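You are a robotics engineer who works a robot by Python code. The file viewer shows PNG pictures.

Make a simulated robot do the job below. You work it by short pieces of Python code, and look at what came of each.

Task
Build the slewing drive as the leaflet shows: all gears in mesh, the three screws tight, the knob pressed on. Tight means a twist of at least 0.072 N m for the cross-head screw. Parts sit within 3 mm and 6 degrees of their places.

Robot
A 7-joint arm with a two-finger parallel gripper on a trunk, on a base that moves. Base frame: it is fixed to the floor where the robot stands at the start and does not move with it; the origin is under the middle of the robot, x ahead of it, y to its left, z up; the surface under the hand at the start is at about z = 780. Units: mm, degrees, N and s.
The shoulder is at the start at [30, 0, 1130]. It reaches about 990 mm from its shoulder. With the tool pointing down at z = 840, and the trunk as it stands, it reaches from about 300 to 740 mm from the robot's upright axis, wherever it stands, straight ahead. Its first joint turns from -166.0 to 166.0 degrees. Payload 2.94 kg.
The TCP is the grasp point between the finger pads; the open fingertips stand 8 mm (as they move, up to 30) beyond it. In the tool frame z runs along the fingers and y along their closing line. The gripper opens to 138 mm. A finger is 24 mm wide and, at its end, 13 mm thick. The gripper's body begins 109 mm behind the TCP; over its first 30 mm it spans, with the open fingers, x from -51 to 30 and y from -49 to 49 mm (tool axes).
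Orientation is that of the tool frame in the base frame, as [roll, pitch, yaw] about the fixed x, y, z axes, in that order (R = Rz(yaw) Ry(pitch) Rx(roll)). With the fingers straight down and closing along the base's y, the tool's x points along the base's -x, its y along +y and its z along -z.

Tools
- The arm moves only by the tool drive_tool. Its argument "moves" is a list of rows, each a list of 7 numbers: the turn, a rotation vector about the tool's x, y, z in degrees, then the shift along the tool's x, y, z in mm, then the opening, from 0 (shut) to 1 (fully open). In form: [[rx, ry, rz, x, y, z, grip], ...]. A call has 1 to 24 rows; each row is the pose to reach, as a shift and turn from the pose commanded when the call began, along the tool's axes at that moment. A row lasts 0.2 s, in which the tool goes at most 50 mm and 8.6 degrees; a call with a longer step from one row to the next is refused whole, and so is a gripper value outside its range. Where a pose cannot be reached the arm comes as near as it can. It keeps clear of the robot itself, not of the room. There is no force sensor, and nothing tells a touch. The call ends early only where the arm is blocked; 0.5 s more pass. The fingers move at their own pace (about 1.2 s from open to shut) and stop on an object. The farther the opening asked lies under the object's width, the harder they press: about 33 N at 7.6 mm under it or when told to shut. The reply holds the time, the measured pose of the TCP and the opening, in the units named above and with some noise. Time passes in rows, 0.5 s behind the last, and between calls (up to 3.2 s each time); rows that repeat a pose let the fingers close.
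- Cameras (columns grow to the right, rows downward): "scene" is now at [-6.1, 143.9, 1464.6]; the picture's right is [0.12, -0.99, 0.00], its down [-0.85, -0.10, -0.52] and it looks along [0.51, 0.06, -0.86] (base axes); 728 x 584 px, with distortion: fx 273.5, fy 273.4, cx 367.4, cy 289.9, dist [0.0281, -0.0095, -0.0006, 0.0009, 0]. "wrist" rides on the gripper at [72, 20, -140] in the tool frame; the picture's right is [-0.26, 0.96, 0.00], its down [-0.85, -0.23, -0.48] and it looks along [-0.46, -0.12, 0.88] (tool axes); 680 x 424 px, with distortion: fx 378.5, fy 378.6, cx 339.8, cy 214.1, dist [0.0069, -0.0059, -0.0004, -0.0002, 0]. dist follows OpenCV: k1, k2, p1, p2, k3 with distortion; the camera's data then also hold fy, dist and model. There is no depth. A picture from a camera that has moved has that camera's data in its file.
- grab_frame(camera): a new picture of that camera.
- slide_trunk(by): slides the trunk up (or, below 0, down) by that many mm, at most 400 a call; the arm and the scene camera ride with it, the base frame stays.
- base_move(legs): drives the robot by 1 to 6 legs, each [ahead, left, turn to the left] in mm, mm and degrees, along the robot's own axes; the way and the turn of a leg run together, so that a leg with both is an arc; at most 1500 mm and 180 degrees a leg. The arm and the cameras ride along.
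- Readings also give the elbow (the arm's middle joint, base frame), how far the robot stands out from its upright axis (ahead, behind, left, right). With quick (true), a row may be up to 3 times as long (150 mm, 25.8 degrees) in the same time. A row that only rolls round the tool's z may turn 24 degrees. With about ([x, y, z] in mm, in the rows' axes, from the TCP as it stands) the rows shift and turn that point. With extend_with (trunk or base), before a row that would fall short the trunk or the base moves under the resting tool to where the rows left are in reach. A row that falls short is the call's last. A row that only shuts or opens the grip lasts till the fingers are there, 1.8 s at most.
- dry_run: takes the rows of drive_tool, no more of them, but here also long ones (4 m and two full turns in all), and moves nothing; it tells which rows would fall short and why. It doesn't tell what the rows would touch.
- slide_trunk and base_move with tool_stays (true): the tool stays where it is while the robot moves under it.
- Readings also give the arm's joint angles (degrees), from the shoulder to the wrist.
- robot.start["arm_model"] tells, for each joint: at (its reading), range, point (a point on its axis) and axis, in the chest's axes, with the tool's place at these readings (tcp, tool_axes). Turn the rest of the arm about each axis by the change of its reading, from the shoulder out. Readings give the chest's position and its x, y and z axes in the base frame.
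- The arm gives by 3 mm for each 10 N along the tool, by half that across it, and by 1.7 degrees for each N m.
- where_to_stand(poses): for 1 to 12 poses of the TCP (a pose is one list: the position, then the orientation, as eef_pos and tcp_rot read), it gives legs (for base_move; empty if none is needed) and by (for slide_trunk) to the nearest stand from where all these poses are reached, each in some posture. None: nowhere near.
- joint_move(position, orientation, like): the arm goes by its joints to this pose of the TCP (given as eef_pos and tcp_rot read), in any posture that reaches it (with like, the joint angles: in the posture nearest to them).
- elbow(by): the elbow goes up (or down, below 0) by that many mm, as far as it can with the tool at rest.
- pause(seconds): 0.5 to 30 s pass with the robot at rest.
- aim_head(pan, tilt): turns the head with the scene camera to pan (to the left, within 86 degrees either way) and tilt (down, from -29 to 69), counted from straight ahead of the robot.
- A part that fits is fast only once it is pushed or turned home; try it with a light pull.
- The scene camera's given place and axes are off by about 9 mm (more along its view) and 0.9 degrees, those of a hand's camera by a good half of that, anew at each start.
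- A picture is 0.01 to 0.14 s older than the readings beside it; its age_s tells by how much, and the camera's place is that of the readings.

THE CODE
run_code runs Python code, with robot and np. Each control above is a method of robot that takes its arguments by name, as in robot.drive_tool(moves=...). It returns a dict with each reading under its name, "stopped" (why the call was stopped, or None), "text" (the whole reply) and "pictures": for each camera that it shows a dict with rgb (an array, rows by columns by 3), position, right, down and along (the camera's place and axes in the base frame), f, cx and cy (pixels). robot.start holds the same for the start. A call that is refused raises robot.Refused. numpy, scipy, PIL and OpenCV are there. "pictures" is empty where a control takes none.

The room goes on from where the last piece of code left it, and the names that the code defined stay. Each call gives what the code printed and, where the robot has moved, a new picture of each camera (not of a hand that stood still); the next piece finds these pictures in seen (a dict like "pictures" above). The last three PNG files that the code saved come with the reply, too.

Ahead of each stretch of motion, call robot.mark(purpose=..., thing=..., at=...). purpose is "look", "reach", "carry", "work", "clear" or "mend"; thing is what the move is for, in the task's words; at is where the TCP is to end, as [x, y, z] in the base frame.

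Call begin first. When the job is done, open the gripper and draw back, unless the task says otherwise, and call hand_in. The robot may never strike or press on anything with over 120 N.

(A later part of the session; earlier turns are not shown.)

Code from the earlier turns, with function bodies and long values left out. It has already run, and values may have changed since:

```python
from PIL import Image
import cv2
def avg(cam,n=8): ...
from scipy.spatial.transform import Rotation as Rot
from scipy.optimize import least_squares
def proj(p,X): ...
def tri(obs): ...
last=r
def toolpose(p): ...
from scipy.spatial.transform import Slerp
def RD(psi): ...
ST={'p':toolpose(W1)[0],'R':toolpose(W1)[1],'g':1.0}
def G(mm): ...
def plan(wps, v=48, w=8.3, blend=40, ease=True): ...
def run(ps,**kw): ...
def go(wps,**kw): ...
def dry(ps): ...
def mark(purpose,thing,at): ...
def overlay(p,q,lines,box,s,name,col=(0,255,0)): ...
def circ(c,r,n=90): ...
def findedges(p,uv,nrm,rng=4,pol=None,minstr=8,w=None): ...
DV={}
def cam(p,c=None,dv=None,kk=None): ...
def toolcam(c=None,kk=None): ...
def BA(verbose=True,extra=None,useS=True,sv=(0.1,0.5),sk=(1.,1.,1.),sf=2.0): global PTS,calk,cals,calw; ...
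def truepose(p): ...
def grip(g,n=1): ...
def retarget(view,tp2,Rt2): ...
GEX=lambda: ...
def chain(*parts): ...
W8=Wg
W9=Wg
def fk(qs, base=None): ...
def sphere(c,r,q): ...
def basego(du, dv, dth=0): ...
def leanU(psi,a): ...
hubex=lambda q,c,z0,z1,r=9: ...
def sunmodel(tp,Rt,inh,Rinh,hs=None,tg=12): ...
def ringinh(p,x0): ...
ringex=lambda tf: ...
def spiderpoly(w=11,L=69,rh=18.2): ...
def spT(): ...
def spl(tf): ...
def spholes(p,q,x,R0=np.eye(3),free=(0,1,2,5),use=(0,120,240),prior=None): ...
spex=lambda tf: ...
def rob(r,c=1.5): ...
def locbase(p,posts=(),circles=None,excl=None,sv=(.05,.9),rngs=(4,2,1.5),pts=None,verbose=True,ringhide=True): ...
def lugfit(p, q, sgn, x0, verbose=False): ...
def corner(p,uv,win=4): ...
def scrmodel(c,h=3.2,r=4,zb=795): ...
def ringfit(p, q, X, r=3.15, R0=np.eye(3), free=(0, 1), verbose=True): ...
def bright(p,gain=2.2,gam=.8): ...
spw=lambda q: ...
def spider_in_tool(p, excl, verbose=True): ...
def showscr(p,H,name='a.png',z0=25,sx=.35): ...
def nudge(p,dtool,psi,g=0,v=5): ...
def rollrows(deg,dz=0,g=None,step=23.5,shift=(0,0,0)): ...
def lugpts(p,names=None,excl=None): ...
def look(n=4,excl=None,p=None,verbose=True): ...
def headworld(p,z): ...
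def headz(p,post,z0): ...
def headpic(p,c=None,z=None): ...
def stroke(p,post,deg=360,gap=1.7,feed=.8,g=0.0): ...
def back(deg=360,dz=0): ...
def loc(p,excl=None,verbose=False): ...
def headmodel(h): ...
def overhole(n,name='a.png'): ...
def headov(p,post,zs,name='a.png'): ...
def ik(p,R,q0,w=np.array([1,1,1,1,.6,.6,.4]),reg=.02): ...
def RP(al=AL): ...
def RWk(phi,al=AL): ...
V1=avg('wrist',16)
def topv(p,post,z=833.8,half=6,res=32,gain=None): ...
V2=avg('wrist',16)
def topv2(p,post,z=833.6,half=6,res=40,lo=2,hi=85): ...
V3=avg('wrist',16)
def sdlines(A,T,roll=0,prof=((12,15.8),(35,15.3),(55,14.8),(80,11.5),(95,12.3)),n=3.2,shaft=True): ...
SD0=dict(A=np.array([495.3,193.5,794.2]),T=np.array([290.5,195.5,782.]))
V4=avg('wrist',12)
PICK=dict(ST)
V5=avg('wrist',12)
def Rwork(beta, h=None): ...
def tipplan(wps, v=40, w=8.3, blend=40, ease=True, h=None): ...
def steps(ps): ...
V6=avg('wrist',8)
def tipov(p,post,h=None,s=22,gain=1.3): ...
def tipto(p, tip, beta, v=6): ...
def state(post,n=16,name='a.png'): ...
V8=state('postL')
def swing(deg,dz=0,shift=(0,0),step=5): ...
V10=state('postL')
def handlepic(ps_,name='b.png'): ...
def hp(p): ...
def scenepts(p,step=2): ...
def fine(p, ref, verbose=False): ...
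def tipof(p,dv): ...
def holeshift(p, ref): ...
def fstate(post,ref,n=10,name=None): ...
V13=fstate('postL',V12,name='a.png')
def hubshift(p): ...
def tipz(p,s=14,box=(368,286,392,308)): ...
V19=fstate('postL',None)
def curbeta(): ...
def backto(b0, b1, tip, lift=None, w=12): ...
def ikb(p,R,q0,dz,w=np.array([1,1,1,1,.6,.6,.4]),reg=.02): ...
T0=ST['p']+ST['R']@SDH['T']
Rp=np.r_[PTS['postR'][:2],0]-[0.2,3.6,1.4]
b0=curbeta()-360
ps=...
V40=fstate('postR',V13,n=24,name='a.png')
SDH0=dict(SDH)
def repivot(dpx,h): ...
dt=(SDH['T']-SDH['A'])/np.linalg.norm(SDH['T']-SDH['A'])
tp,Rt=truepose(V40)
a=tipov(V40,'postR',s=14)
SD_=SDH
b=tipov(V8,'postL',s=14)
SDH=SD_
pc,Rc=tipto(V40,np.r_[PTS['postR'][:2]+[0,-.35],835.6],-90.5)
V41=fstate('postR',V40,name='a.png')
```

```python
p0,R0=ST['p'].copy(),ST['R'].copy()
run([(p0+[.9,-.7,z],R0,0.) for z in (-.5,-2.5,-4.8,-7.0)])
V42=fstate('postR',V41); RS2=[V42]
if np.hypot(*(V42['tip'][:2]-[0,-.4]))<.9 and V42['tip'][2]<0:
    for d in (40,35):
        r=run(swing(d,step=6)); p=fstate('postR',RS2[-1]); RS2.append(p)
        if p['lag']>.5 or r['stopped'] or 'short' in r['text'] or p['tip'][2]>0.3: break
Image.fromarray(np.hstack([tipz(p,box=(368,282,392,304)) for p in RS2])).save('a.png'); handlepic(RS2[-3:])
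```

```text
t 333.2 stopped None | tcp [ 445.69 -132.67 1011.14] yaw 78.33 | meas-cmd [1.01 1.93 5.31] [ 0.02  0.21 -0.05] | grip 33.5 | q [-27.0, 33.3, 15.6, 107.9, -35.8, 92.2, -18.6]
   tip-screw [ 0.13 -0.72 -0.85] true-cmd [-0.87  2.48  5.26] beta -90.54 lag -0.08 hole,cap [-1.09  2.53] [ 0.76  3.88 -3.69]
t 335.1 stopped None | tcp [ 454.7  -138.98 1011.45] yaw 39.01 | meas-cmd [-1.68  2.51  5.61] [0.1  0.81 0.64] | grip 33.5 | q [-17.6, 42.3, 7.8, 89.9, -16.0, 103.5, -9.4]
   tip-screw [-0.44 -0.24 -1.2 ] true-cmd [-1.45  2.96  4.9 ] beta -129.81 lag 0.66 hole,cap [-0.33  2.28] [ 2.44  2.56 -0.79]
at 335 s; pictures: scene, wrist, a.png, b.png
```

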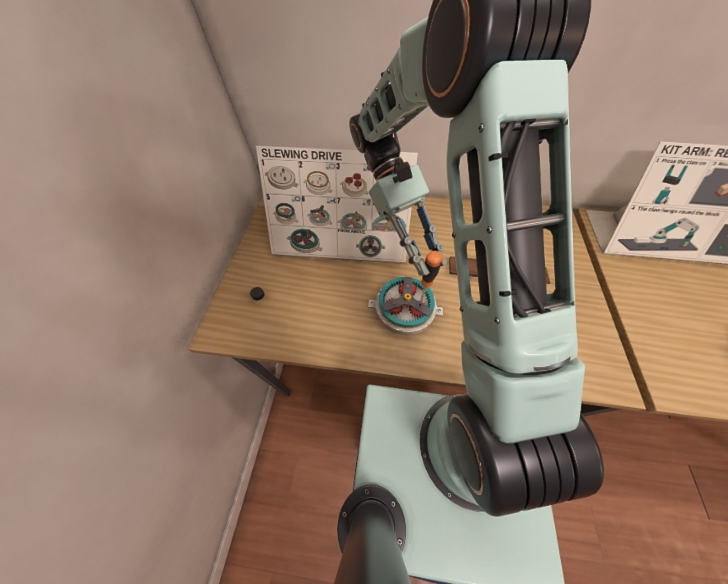

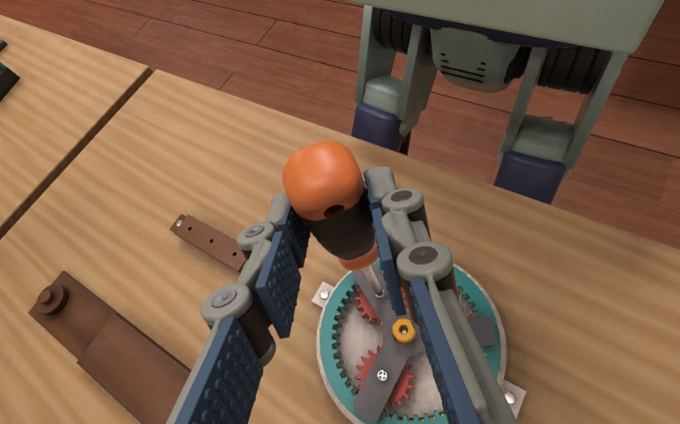

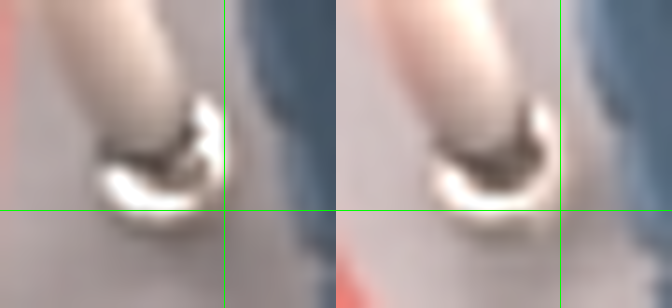

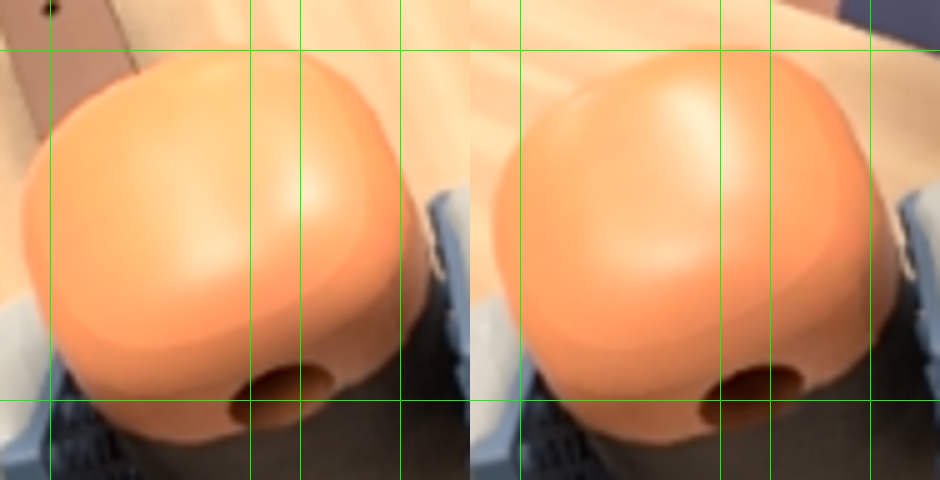

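```python
def knoblines(x,n=12):
    u,v,zt,r,zm,r2,zb,a0=x; a=np.radians(a0+np.arange(n+1)*360/n); cs=np.c_[np.cos(a),np.sin(a),0*a]
    return [(np.array([u,v,zt])+r*cs,(0,255,0)),(np.array([u,v,zm])+r*cs,(255,0,255)),(np.array([u,v,zb])+r2*cs,(0,0,255))]
xk=np.array([443.5,304.5,796.,16.5,787.,16,778.,0.])
def kshow(xk,views,name='a.png'):
    T=[]
    for p in views:
        q=cam(p); uv=proj(q,[xk[0],xk[1],787]); h=int(27*378/((np.array([xk[0],xk[1],787])-q['position'])@q['along'])); box=(int(uv[0])-h,int(uv[1])-h,int(uv[0])+h,int(uv[1])+h)
        T.append(cv2.resize(overlay(bright(p,2.2,.8),q,knoblines(xk),box,round(240/h),None),(480,480)))
    while len(T)%3: T.append(T[0]*0)
    Image.fromarray(np.vstack([np.hstack(T[i:i+3]) for i in range(0,len(T),3)])).save(name)
kshow(xk,[W8,W9,V3,V4,V6,V19])
d=(SDH['T']-SDH['A'])/np.linalg.norm(SDH['T']-SDH['A']); d0=(SDH0['T']-SDH0['A'])/np.linalg.norm(SDH0['T']-SDH0['A'])
ax=np.cross(d,d0); Mx=Rot.from_rotvec(ax).as_matrix(); Gp=SDH0['A']+d0*40
Rput=PICK['R']@Mx; Pput=PICK['p']+PICK['R']@Gp-Rput@Gp; Tput=Pput+Rput@SDH['T']; print(Pput,PICK['p'],Tput,PICK['p']+PICK['R']@SDH0['T'])
T0=ST['p']+ST['R']@SDH['T']; Sl=Slerp([0,1],Rot.from_matrix([ST['R'],Rput]))
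ps=tipplan([(T0+[0,0,30],ST['R'],0.,10),([415,-60,890],Sl(.3).as_matrix(),0.),([330,120,880],Sl(.72).as_matrix(),0.),(Tput+[0,0,32],Rput,0.),(Tput+[0,0,.8],Rput,0.,10)],v=36,w=8.2,blend=15)
print(len(ps),steps(ps)); dry(ps)
for p_,R_,g_ in ps:
    pts=[p_+R_@np.array(a) for a in ([0,0,-272],[72,20,-140],[0,0,-150])]
    print((p_+R_@SDH['T']).round(),p_.round(),pts[0].round(),pts[1].round(),[int((601.4+.57*(min(a[2],1045)-783)-a[0])*.869) for a in pts])
```

```text
[467.21 190.66 810.16] [466.73 190.69 810.43] [290.48 192.22 779.14] [290.48 192.22 779.14]
26 (np.float64(33.9881798608316), np.float64(7.995998815402766))
every row is in reach
[ 441. -154.  833.] [ 456. -141. 1012.] [ 632.   -4. 1167.] [ 503.  -81. 1151.] [103, 215, 171]
[ 441. -154.  843.] [ 456. -141. 1021.] [ 632.   -4. 1177.] [ 503.  -81. 1161.] [103, 215, 171]
[ 441. -152.  853.] [ 456. -140. 1031.] [ 632.   -2. 1186.] [ 502.  -79. 1170.] [103, 216, 171]
[ 438. -143.  861.] [ 457. -140. 1040.] [ 627.   -1. 1200.] [ 502.  -86. 1182.] [107, 216, 174]
[ 433. -126.  867.] [ 458. -138. 1044.] [ 620.    2. 1213.] [ 503.  -92. 1190.] [113, 214, 176]
[ 429. -110.  873.] [ 461. -135. 1047.] [ 614.    5. 1224.] [ 507.  -99. 1195.] [118, 211, 178]
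[424. -93. 879.] [ 465. -131. 1049.] [ 611.    7. 1233.] [ 513. -104. 1198.] [121, 206, 178]
[420. -77. 884.] [ 471. -126. 1049.] [ 608.    9. 1241.] [ 520. -107. 1199.] [123, 200, 177]
[414. -60. 889.] [ 476. -119. 1047.] [ 607.   11. 1247.] [ 529. -109. 1196.] [124, 192, 176]
[404. -37. 889.] [ 477. -104. 1039.] [ 602.   19. 1247.] [ 535. -103. 1187.] [129, 187, 177]
[394. -15. 887.] [ 478.  -87. 1029.] [ 598.   28. 1244.] [ 541.  -94. 1174.] [132, 182, 179]
[383.   8. 886.] [ 479.  -68. 1017.] [ 595.   39. 1239.] [ 547.  -82. 1160.] [135, 176, 180]
[372.  30. 885.] [ 480.  -47. 1006.] [ 593.   50. 1233.] [ 555.  -67. 1145.] [136, 170, 180]
[362.  53. 884.] [481. -24. 994.] [ 592.   63. 1226.] [ 562.  -49. 1128.] [137, 164, 181]
[351.  75. 882.] [481.   1. 981.] [ 592.   77. 1218.] [ 569.  -28. 1110.] [137, 157, 181]
[340.  98. 881.] [481.  28. 969.] [ 592.   93. 1208.] [ 575.   -3. 1092.] [137, 152, 181]
[330. 120. 878.] [479.  56. 954.] [ 593.  110. 1196.] [ 581.   24. 1072.] [137, 147, 181]
[322. 134. 867.] [480.  79. 933.] [ 597.  122. 1175.] [ 589.   46. 1044.] [133, 140, 179]
[315. 148. 854.] [479. 103. 910.] [ 600.  135. 1152.] [ 595.   71. 1014.] [130, 120, 177]
[308. 161. 841.] [477. 128. 888.] [ 603.  150. 1129.] [599.  99. 986.] [128, 102, 165]
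[300. 175. 828.] [474. 155. 867.] [ 606.  167. 1105.] [602. 129. 958.] [125, 86, 154]
[293. 187. 814.] [469. 182. 847.] [ 608.  185. 1081.] [602. 161. 932.] [123, 72, 143]
[291. 192. 803.] [467. 190. 834.] [ 608.  191. 1067.] [602. 171. 917.] [123, 66, 137]
[290. 192. 794.] [467. 191. 825.] [ 608.  192. 1057.] [601. 171. 907.] [123, 61, 133]
[290. 192. 784.] [467. 191. 815.] [ 608.  192. 1047.] [601. 171. 897.] [123, 56, 128]
[290. 192. 780.] [467. 191. 811.] [ 608.  192. 1044.] [601. 171. 893.] [123, 54, 126]
at 335 s; pictures: scene, wrist, a.png
```

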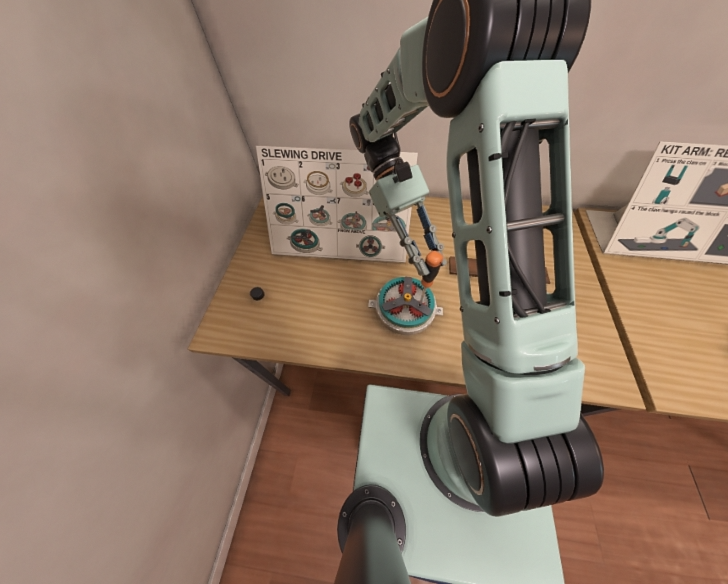

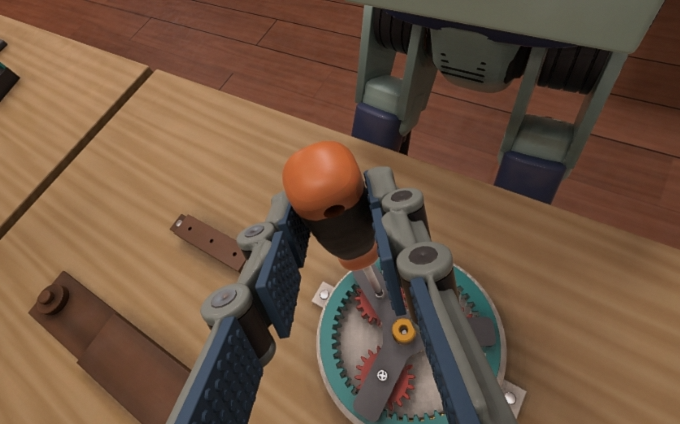

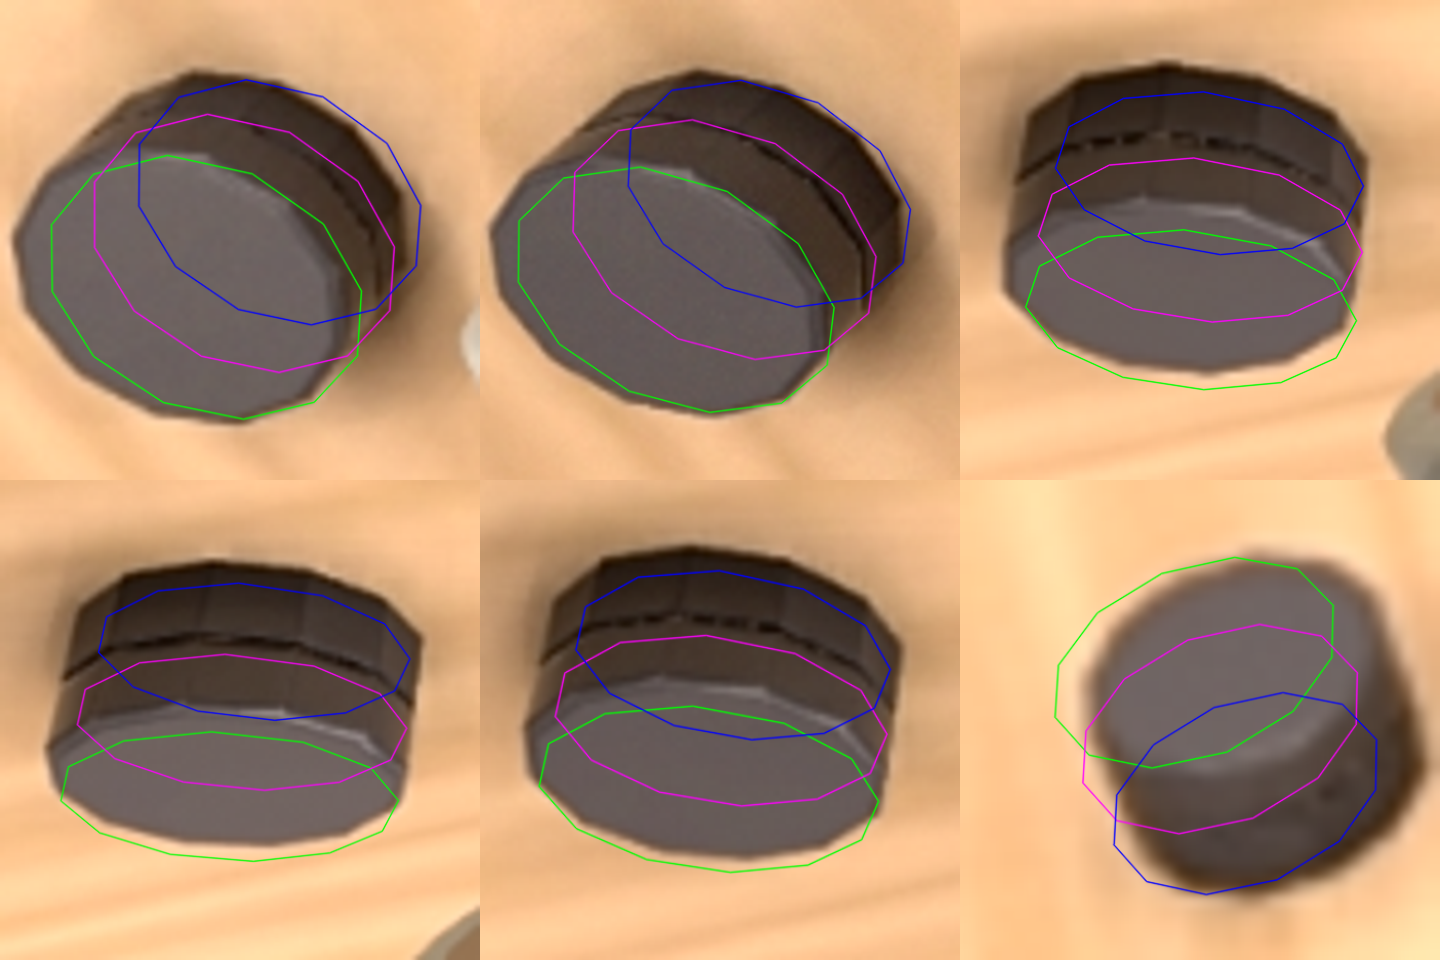

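```python
mark('carry','screwdriver',Pput+[0,2.7,2])
run(ps)
V50=avg('wrist',8); tp,Rt=toolpose(V50)
print(tp+Rt@SDH['A'],tp+Rt@SDH['T'],SD0)
Image.fromarray(np.hstack([overlay(bright(p,1.4,.9),toolcam(),sdlines(h['A'],h['T'],h['e2']),(270,130,410,320),5,None) for p,h in ((V5,SDH0),(V50,SDH))])).save('a.png')
```

```text
t 338.1 stopped None | tcp [ 480.62  -43.62 1008.09] yaw 111.00 | meas-cmd [0.53 3.61 2.34] [ 0.23 -0.   -0.24] | grip 33.5 | q [-9.5, 37.1, 28.8, 90.7, -18.1, 90.6, -70.4]
t 341.1 stopped None | tcp [466.89 193.6  814.44] yaw -179.98 | meas-cmd [-0.32  2.94  3.48] [ 0.09  0.22 -0.01] | grip 32.9 | q [-17.8, 74.4, 45.7, 65.0, -23.3, 76.2, -125.1]
[494.84 193.14 796.35] [290.04 195.23 784.08] {'A': array([495.3, 193.5, 794.2]), 'T': array([290.5, 195.5, 782. ])}
at 341 s; pictures: scene, wrist, a.png
```

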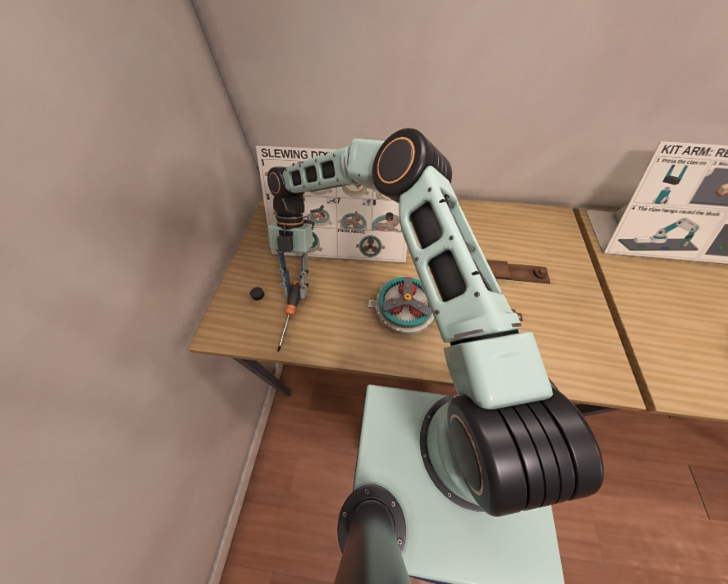

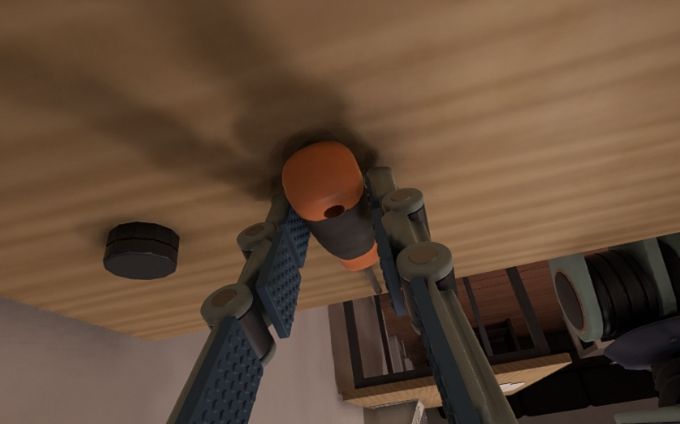

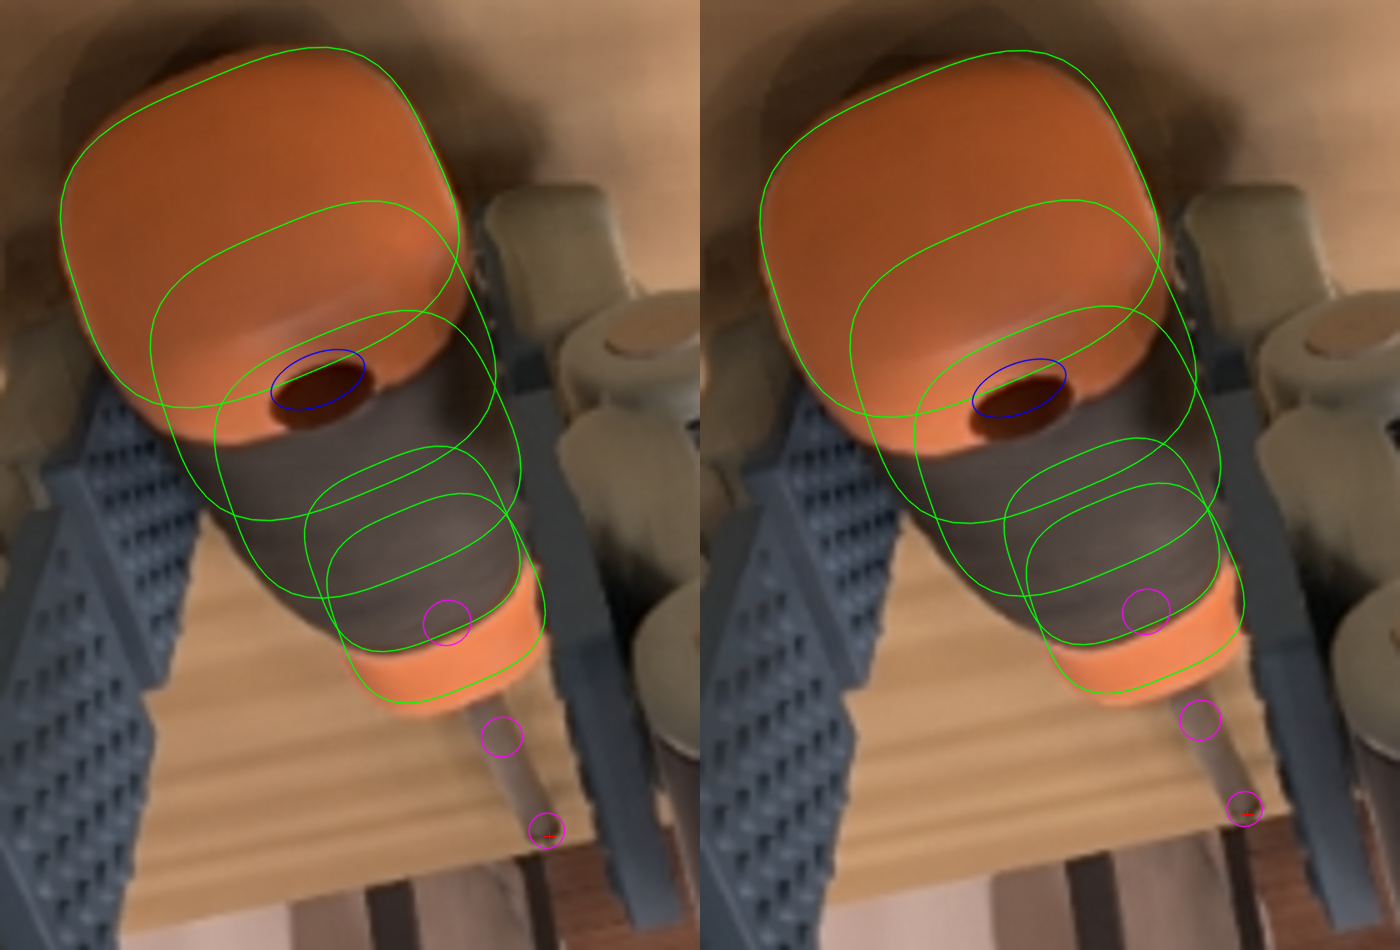

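```python
p0,R0=ST['p'].copy(),ST['R'].copy()
run([(p0+[0,0,-1.4],R0,0.),(p0+[0,0,-1.4],R0,G(52))]) if False else None
mark('clear','screwdriver',p0+[22,2.7,45])
run(chain(([(p0+[0,0,-1.4],R0,0.)],),('hold',1,None),('hold',1,G(52))))
V51=avg('wrist',4)
Image.fromarray(np.hstack([overlay(bright(p,1.4,.9),toolcam(),sdlines(SDH['A'],SDH['T'],SDH['e2']),(270,130,410,320),5,None) for p in (V50,V51)])).save('a.png')
```

```text
t 342.1 stopped None | tcp [465.54 193.01 811.94] yaw 179.94 | meas-cmd [-1.67  2.35  2.37] [ 0.18  0.28 -0.09] | grip 52.7 | q [-17.8, 74.5, 45.7, 65.2, -23.3, 76.0, -125.1]
at 342 s; pictures: scene, wrist, a.png
```

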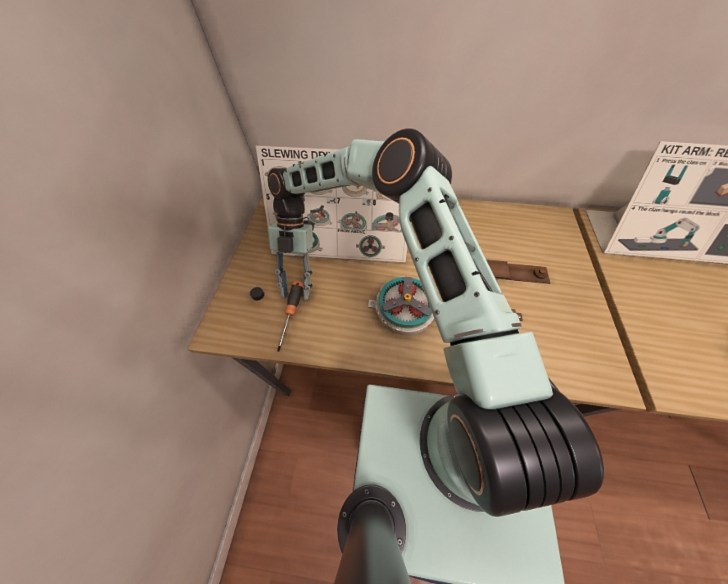

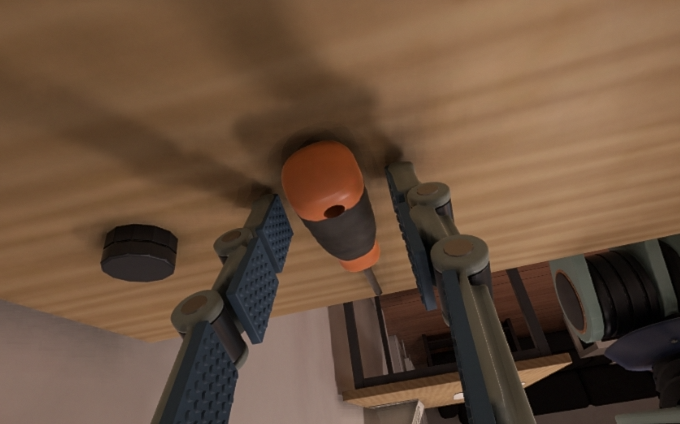

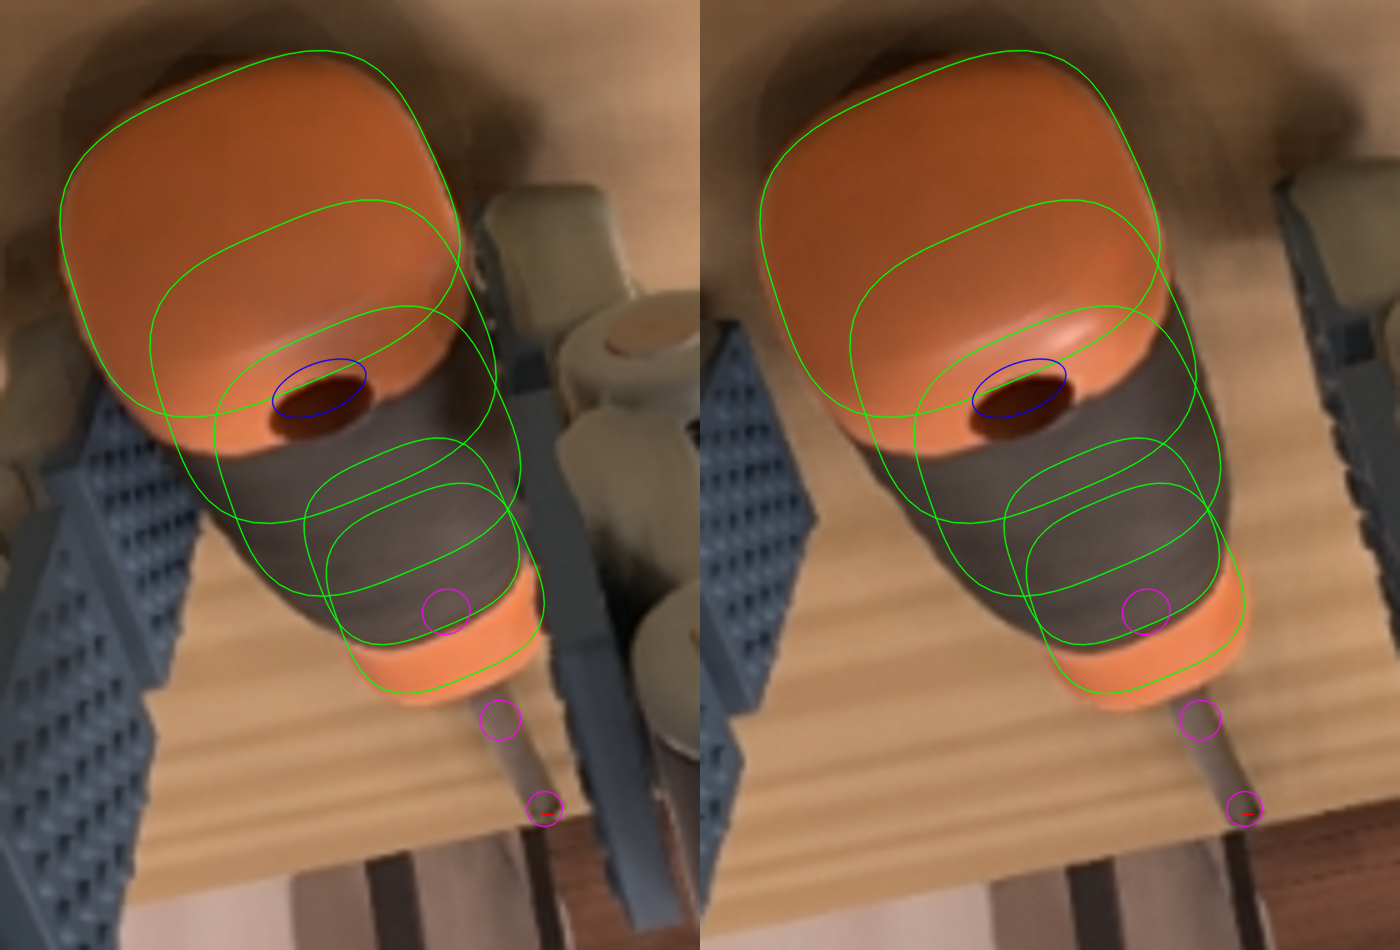

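```python
mark('reach','knob',[447,305,813])
off=np.array([-.6,2.6,2.])
Sl=Slerp([0,1],Rot.from_matrix([ST['R'],RD(165)]))
ps=plan([(ST['p']+[2,0,52],Sl(.15).as_matrix(),G(53),26),(np.array([448,296,866])-off,Sl(.92).as_matrix(),G(54)),(np.array([447,305,840])-off,RD(165),G(54),16)],v=36,blend=14); dry(ps)
run(ps)
V52=avg('wrist',12)
kshow(np.array([447,305,796,17.3,787,17,778,0.]),[V52,V4,V3])
```

```text
every row is in reach
t 344.2 stopped None | tcp [447.3  305.66 841.51] yaw 165.24 | meas-cmd [-0.3   3.26  3.51] [-0.03  0.29  0.24] | grip 53.4 | q [-39.4, 60.0, 33.4, 73.6, -34.6, 56.5, -86.9]
at 344 s; pictures: scene, wrist, a.png
```

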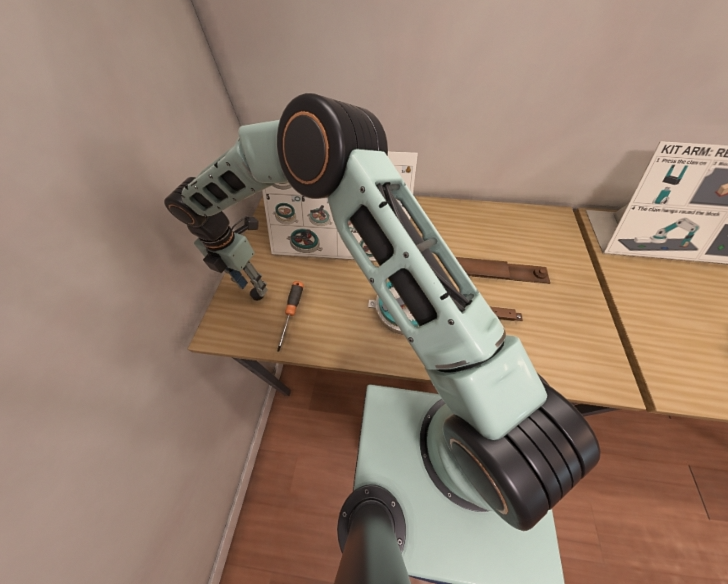

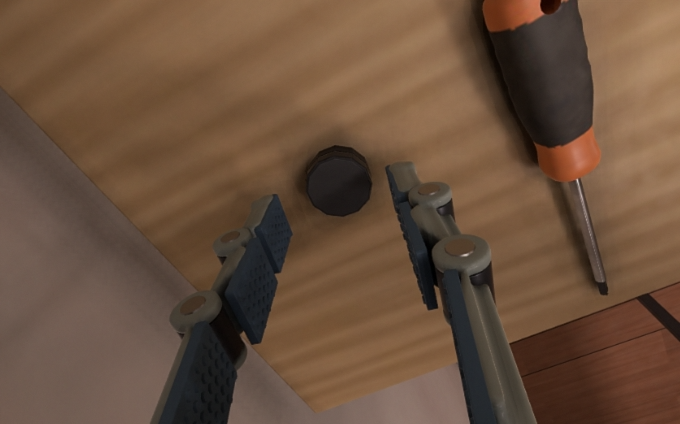

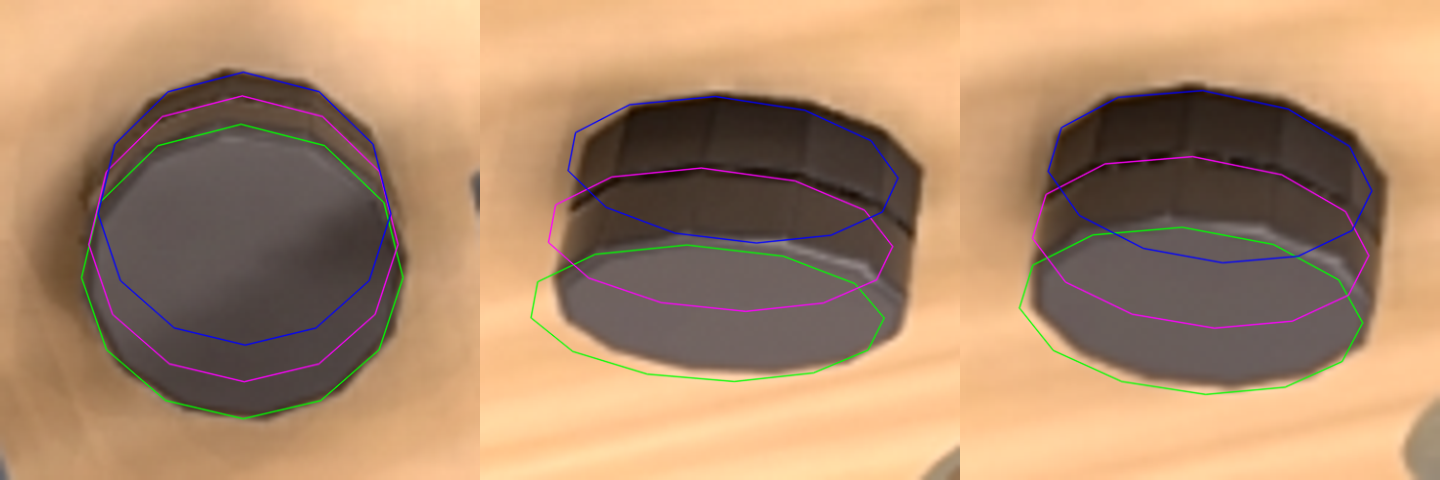

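```python
pc=ST['p']+[-.3,-.6,0]; pc[2]=810.6
run(chain(([(pc,RD(171),G(48),12)],),('hold',2,None)))
V53=avg('wrist',8); kshow(np.array([447,305,796,17.5,787,17.3,778,6.]),[V53])
tp,Rt=toolpose(V53); print(tp)
```

```text
t 345.2 stopped None | tcp [446.58 305.02 813.5 ] yaw 171.02 | meas-cmd [-0.72  3.22  2.9 ] [0.22 0.49 0.02] | grip 47.7 | q [-39.2, 62.8, 33.5, 73.6, -36.7, 54.2, -91.7]
[446.58 305.02 813.5 ]
at 345 s; pictures: scene, wrist, a.png
```

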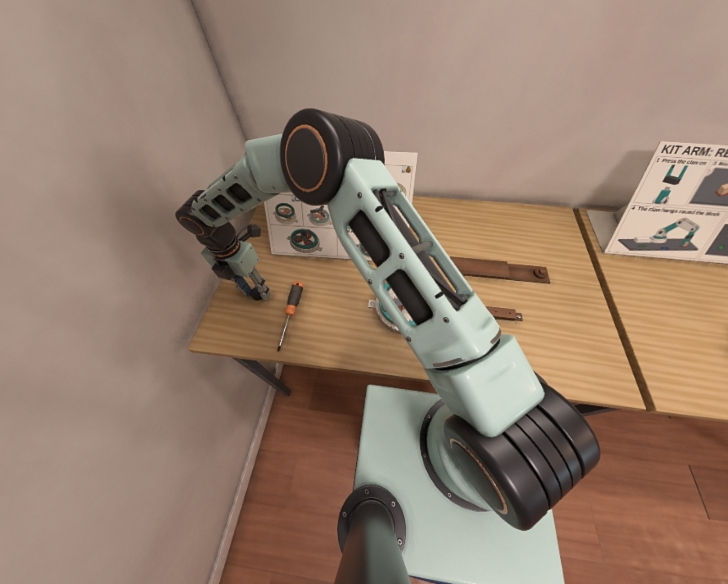

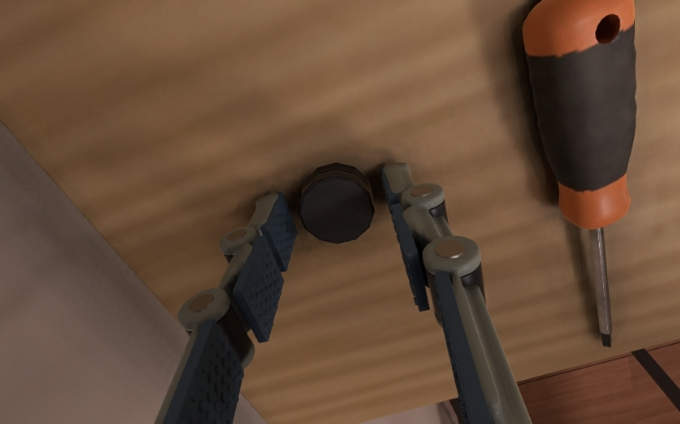

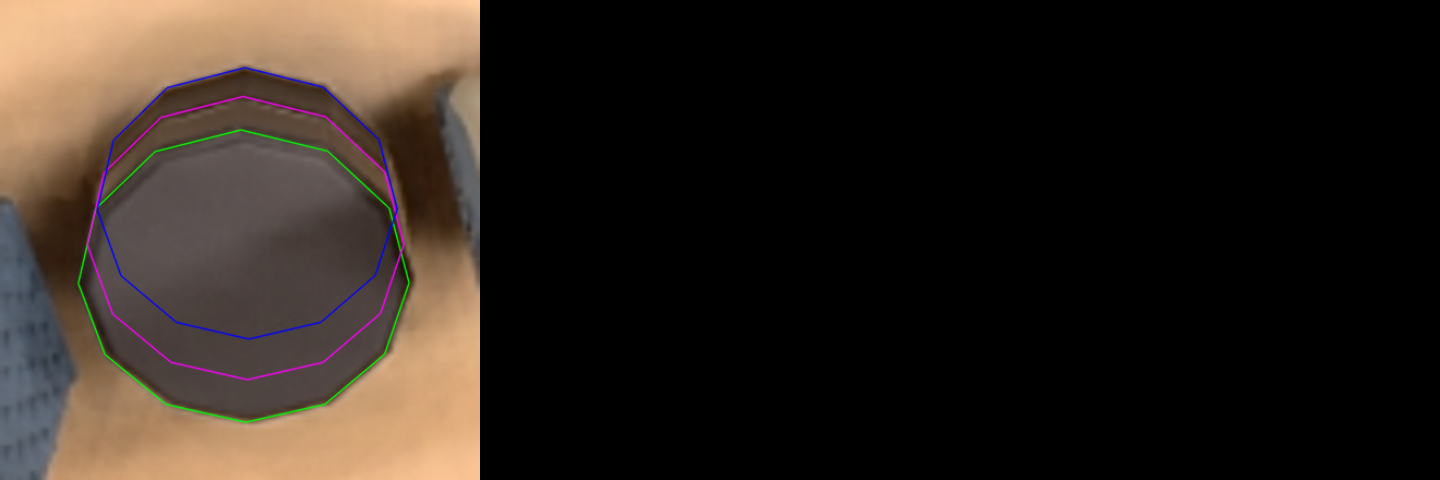

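```python
grip(0.0)
V54=avg('wrist',6)
assert 30<last['grip_width']<36
mark('carry','knob',[458.66,-118.45,868])
Hc=np.array([458.66,-118.45,0])-[-.4,2.5,1.8]
ps=plan([(ST['p']+[0,-8,70],RD(171),0.,30),(Hc+[0,30,905],RD(171),0.),(Hc+[0,0,884],RD(171),0.,12)],v=48,blend=30)
run(ps)
V55=avg('wrist',16)
KEX=[[(268,185),(300,158),(375,158),(410,160),(440,185),(470,250),(535,424),(445,424),(395,320),(375,245),(305,250),(295,340),(255,424),(160,424),(200,300),(230,230)]]
tp,Rt=loc(V55,KEX,verbose=True); print('hub top in tool',Rt.T@(np.array([458.66,-118.45,841.3])-tp))
def knobtool(x,n=12):
    u,v,zt,r,a0=x; a=np.radians(a0+np.arange(n+1)*360/n); cs=np.c_[np.cos(a),np.sin(a),0*a]
    return [(np.array([u,v,zt])+r*cs,(0,255,0)),(np.array([u,v,zt+9])+r*cs,(255,0,255)),(np.array([u,v,zt+18])+(r-.2)*cs,(0,0,255))]
xkt=[.35,0,17.5,17.5,15]
Image.fromarray(np.hstack([overlay(bright(p,2.2,.8),toolcam(),knobtool(xkt),(290,155,385,250),7,None) for p in (V54,V55)])).save('a.png')
Image.fromarray(np.hstack([overlay(bright(p,1.2,.9),cam(p),[circ((458.66,-118.45,841.3),9),circ((458.66,-118.45,841.3),3.35)],tuple(int(x) for x in np.r_[proj(cam(p),(458.66,-118.45,841.3))-25,proj(cam(p),(458.66,-118.45,841.3)).astype(int)+25]),10,None)[:490,:490] for p in (V1,V2,V40)])).save('b.png')
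```

```text
t 346.0 stopped None | tcp [447.35 303.25 814.89] yaw 171.01 | meas-cmd [0.05 1.45 4.29] [0.14 0.43 0.01] | grip 35.9 | q [-39.1, 62.7, 33.6, 73.7, -36.6, 54.3, -91.7]
t 349.5 stopped None | tcp [ 458.72 -117.84  884.98] yaw 170.99 | meas-cmd [-0.34  3.11  2.78] [ 0.18  0.49 -0.01] | grip 35.9 | q [21.3, 26.1, 41.5, 132.7, -33.0, 31.8, -125.1]
dv [-0.    0.   -0.03  0.5  -1.5  -0.42] +- [0.09 0.1  0.17] n 55 med 0.06 pts [-0.41  0.24  0.01  0.21  0.07  0.03]
hub top in tool [-0.3  -0.72 43.27]
at 349 s; pictures: scene, wrist, a.png, b.png
```

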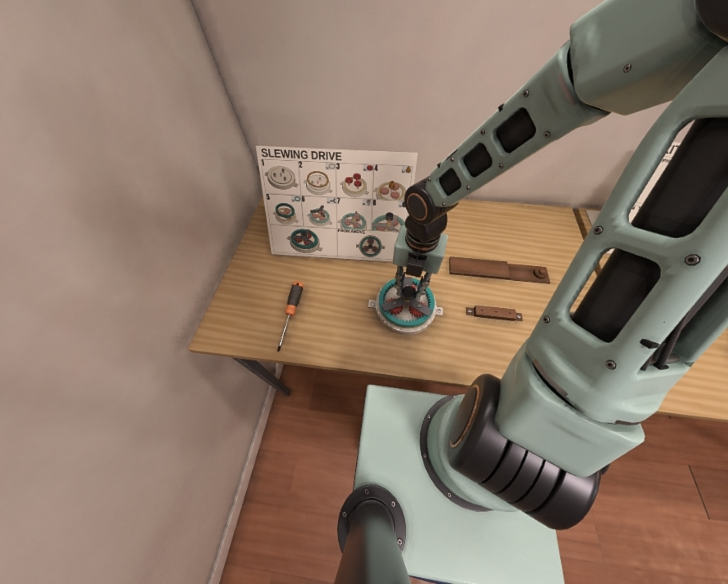

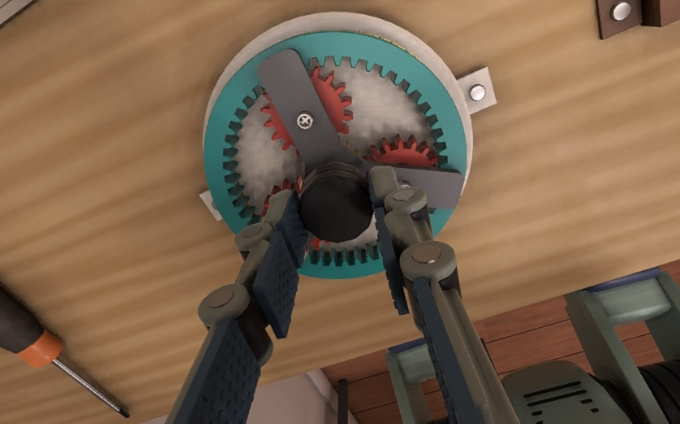

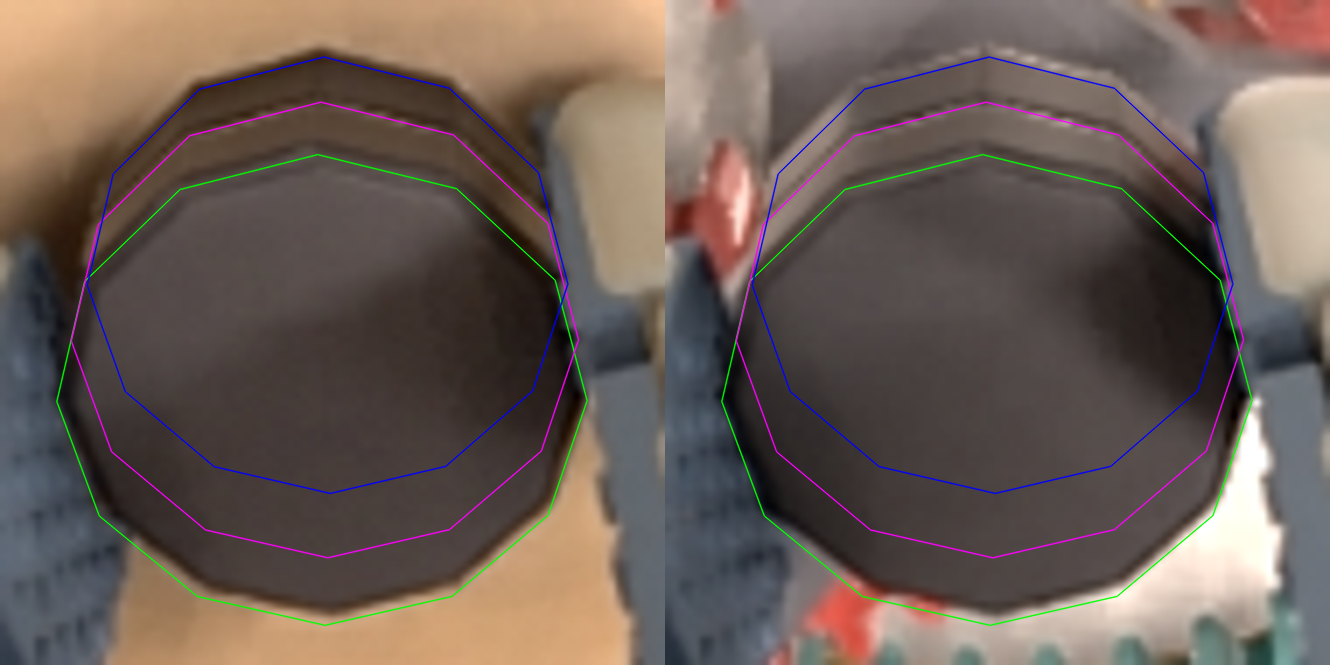

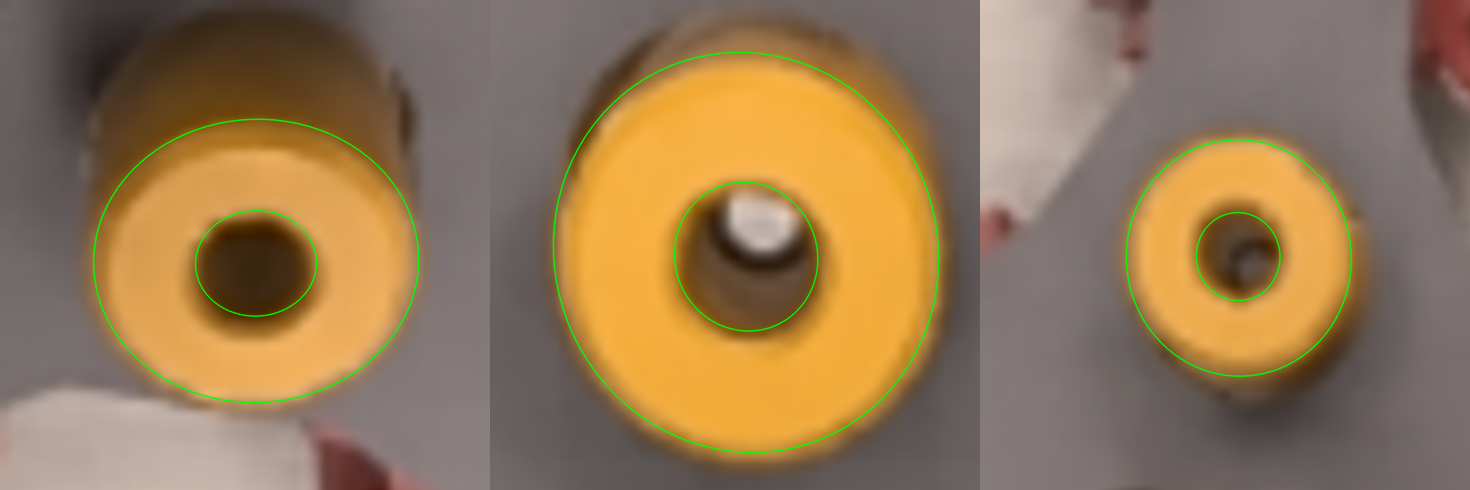

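```python
def kedges(x,ins=0):
    u,v,zt,r,a0,h=x; a=np.radians(a0+np.arange(13)*30); cs=np.c_[np.cos(a),np.sin(a),0*a]; out=[]
    for k in range(12):
        nrm=(cs[k]+cs[k+1]); nrm/=np.linalg.norm(nrm); fac=nrm@np.array([72,20,0])/74.7
        for f in (.25,.5,.75):
            P=np.array([u,v,0])+r*(cs[k]*(1-f)+cs[k+1]*f)
            if fac>.6: out.append((P+[0,0,zt+h],nrm))
            elif fac<-.2: out.append((P+[0,0,zt],nrm))
    return np.array([o[0] for o in out]),np.array([o[1] for o in out])
def kfit(p,x0,free,q=None):
    q=toolcam(); x=np.array(x0,float)
    for rng in (3,2):
        X,N=kedges(x); uv=proj(q,X); n=proj(q,X+N*.1)-uv; n/=np.linalg.norm(n,axis=1)[:,None]
        e,ok=findedges(p,uv,n,rng,w=(1,1,1),minstr=8)
        def f(v):
            y=x.copy(); y[free]=v; return rob((((proj(q,kedges(y)[0])-e)*n).sum(1)/.3)[ok])
        s=least_squares(f,x[free]); x[free]=s.x
    print(x,ok.sum(),'rms px %.2f'%(np.sqrt(np.mean(s.fun**2))*.3)); return x
k52=kfit(V52,[0,0,45.5,17.5,21,18],[0,1,3]); k53=kfit(V53,[.4,0,17.5,17.5,15,18],[0,1,3]); k54=kfit(V54,[.4,0,18,k53[3],15,18],[0,1,2]); k54=kfit(V54,[.4,0,18,k53[3],15,18],[0,1])
obs=[]
for p in (V1,V2,V40):
    q=cam(p); uv=proj(q,(458.66,-118.45,842)); x0,y0=(uv-24).astype(int); f=p['f32'][y0:y0+49,x0:x0+49]; g=f[...,0]+f[...,1]-f[...,2]
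    m=(g>np.percentile(g,93)*.86).astype(np.uint8); cn=max(cv2.findContours(m,cv2.RETR_EXTERNAL,cv2.CHAIN_APPROX_NONE)[0],key=len); el=cv2.fitEllipse(cn); obs.append((q,np.array(el[0])+[x0,y0])); print(el)
print(tri(obs))
```

```text
[ 0.02  0.82 45.5  17.71 21.   18.  ] 27 rms px 0.31
[ 0.47  0.2  17.5  17.57 15.   18.  ] 30 rms px 0.17
[ 0.36  0.05 18.6  17.57 15.   18.  ] 29 rms px 0.16
[ 0.66  0.15 18.   17.57 15.   18.  ] 29 rms px 0.20
((24.308612823486328, 24.812549591064453), (24.426382064819336, 29.45629119873047), 81.39105987548828)
((24.509885787963867, 23.997154235839844), (34.728065490722656, 37.303924560546875), 175.1450653076172)
((24.598098754882812, 24.658971786499023), (19.608779907226562, 20.932937622070312), 168.4588623046875)
(array([ 458.34, -118.6 ,  841.77]), [0.04, 0.13, 0.09])
at 349 s; pictures: none, as the robot has not moved
```

```python
HUB=np.array([458.34,-118.6,841.8]); KN=np.array([.5,.1,36.3])
def kstate(n=8):
    p=avg('wrist',n); tp,Rt=loc(p,KEX); k=kfit(p,[.5,.1,18.3,17.57,15,18],[0,1]); p['k']=k
    B=tp+Rt@KN; p['B']=B; print('   knob bottom - hub top',B-HUB,'z true-cmd %.2f'%(tp[2]-ST['p'][2]),'tilt',Rt[:2,2]*57.3); return p
tp,Rt=truepose(V55); Rg=RD(171)
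pc,Rc=retarget(V55,HUB+[0,0,1.0]-Rg@KN,Rg)
go([(pc,Rc,0.,3)])
V56=kstate()
```

```text
t 350.2 stopped None | tcp [ 457.74 -118.41  878.66] yaw 170.88 | meas-cmd [0.04 1.63 1.92] [ 0.39  0.36 -0.16] | grip 35.9 | q [20.0, 26.6, 40.2, 133.3, -34.5, 30.1, -123.4]
[ 0.34  0.01 18.3  17.57 15.   18.  ] 26 rms px 0.41
   knob bottom - hub top [0.27 0.24 0.13] z true-cmd 1.49 tilt [0.13 0.23]
at 350 s; pictures: scene, wrist
```

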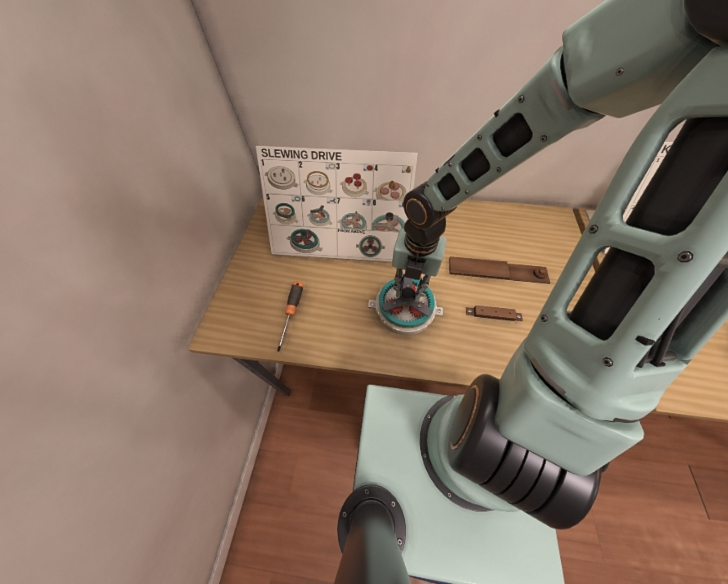

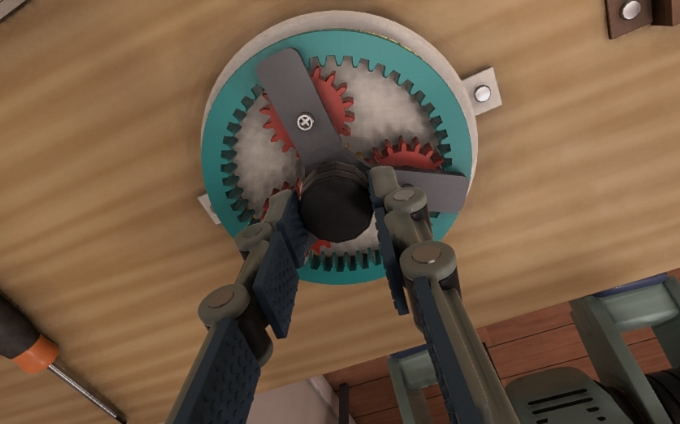

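```python
mark('work','knob',[458.3,-118.6,868])
p0,R0=ST['p'].copy(),ST['R'].copy()
run([(p0+[-.15,-.15,-z],R0,0.) for z in (1.5,3.2,5,7,9)])
V57=kstate()
```

```text
t 351.5 stopped None | tcp [ 458.04 -117.19  870.52] yaw 170.96 | meas-cmd [0.49 3.   2.78] [ 0.42  0.39 -0.08] | grip 35.9 | q [18.6, 27.7, 38.6, 133.4, -36.2, 29.0, -122.0]
[ 0.38  0.07 18.3  17.57 15.   18.  ] 26 rms px 0.35
   knob bottom - hub top [ 0.17  0.15 -7.82] z true-cmd 2.55 tilt [0.09 0.25]
at 351 s; pictures: scene, wrist
```

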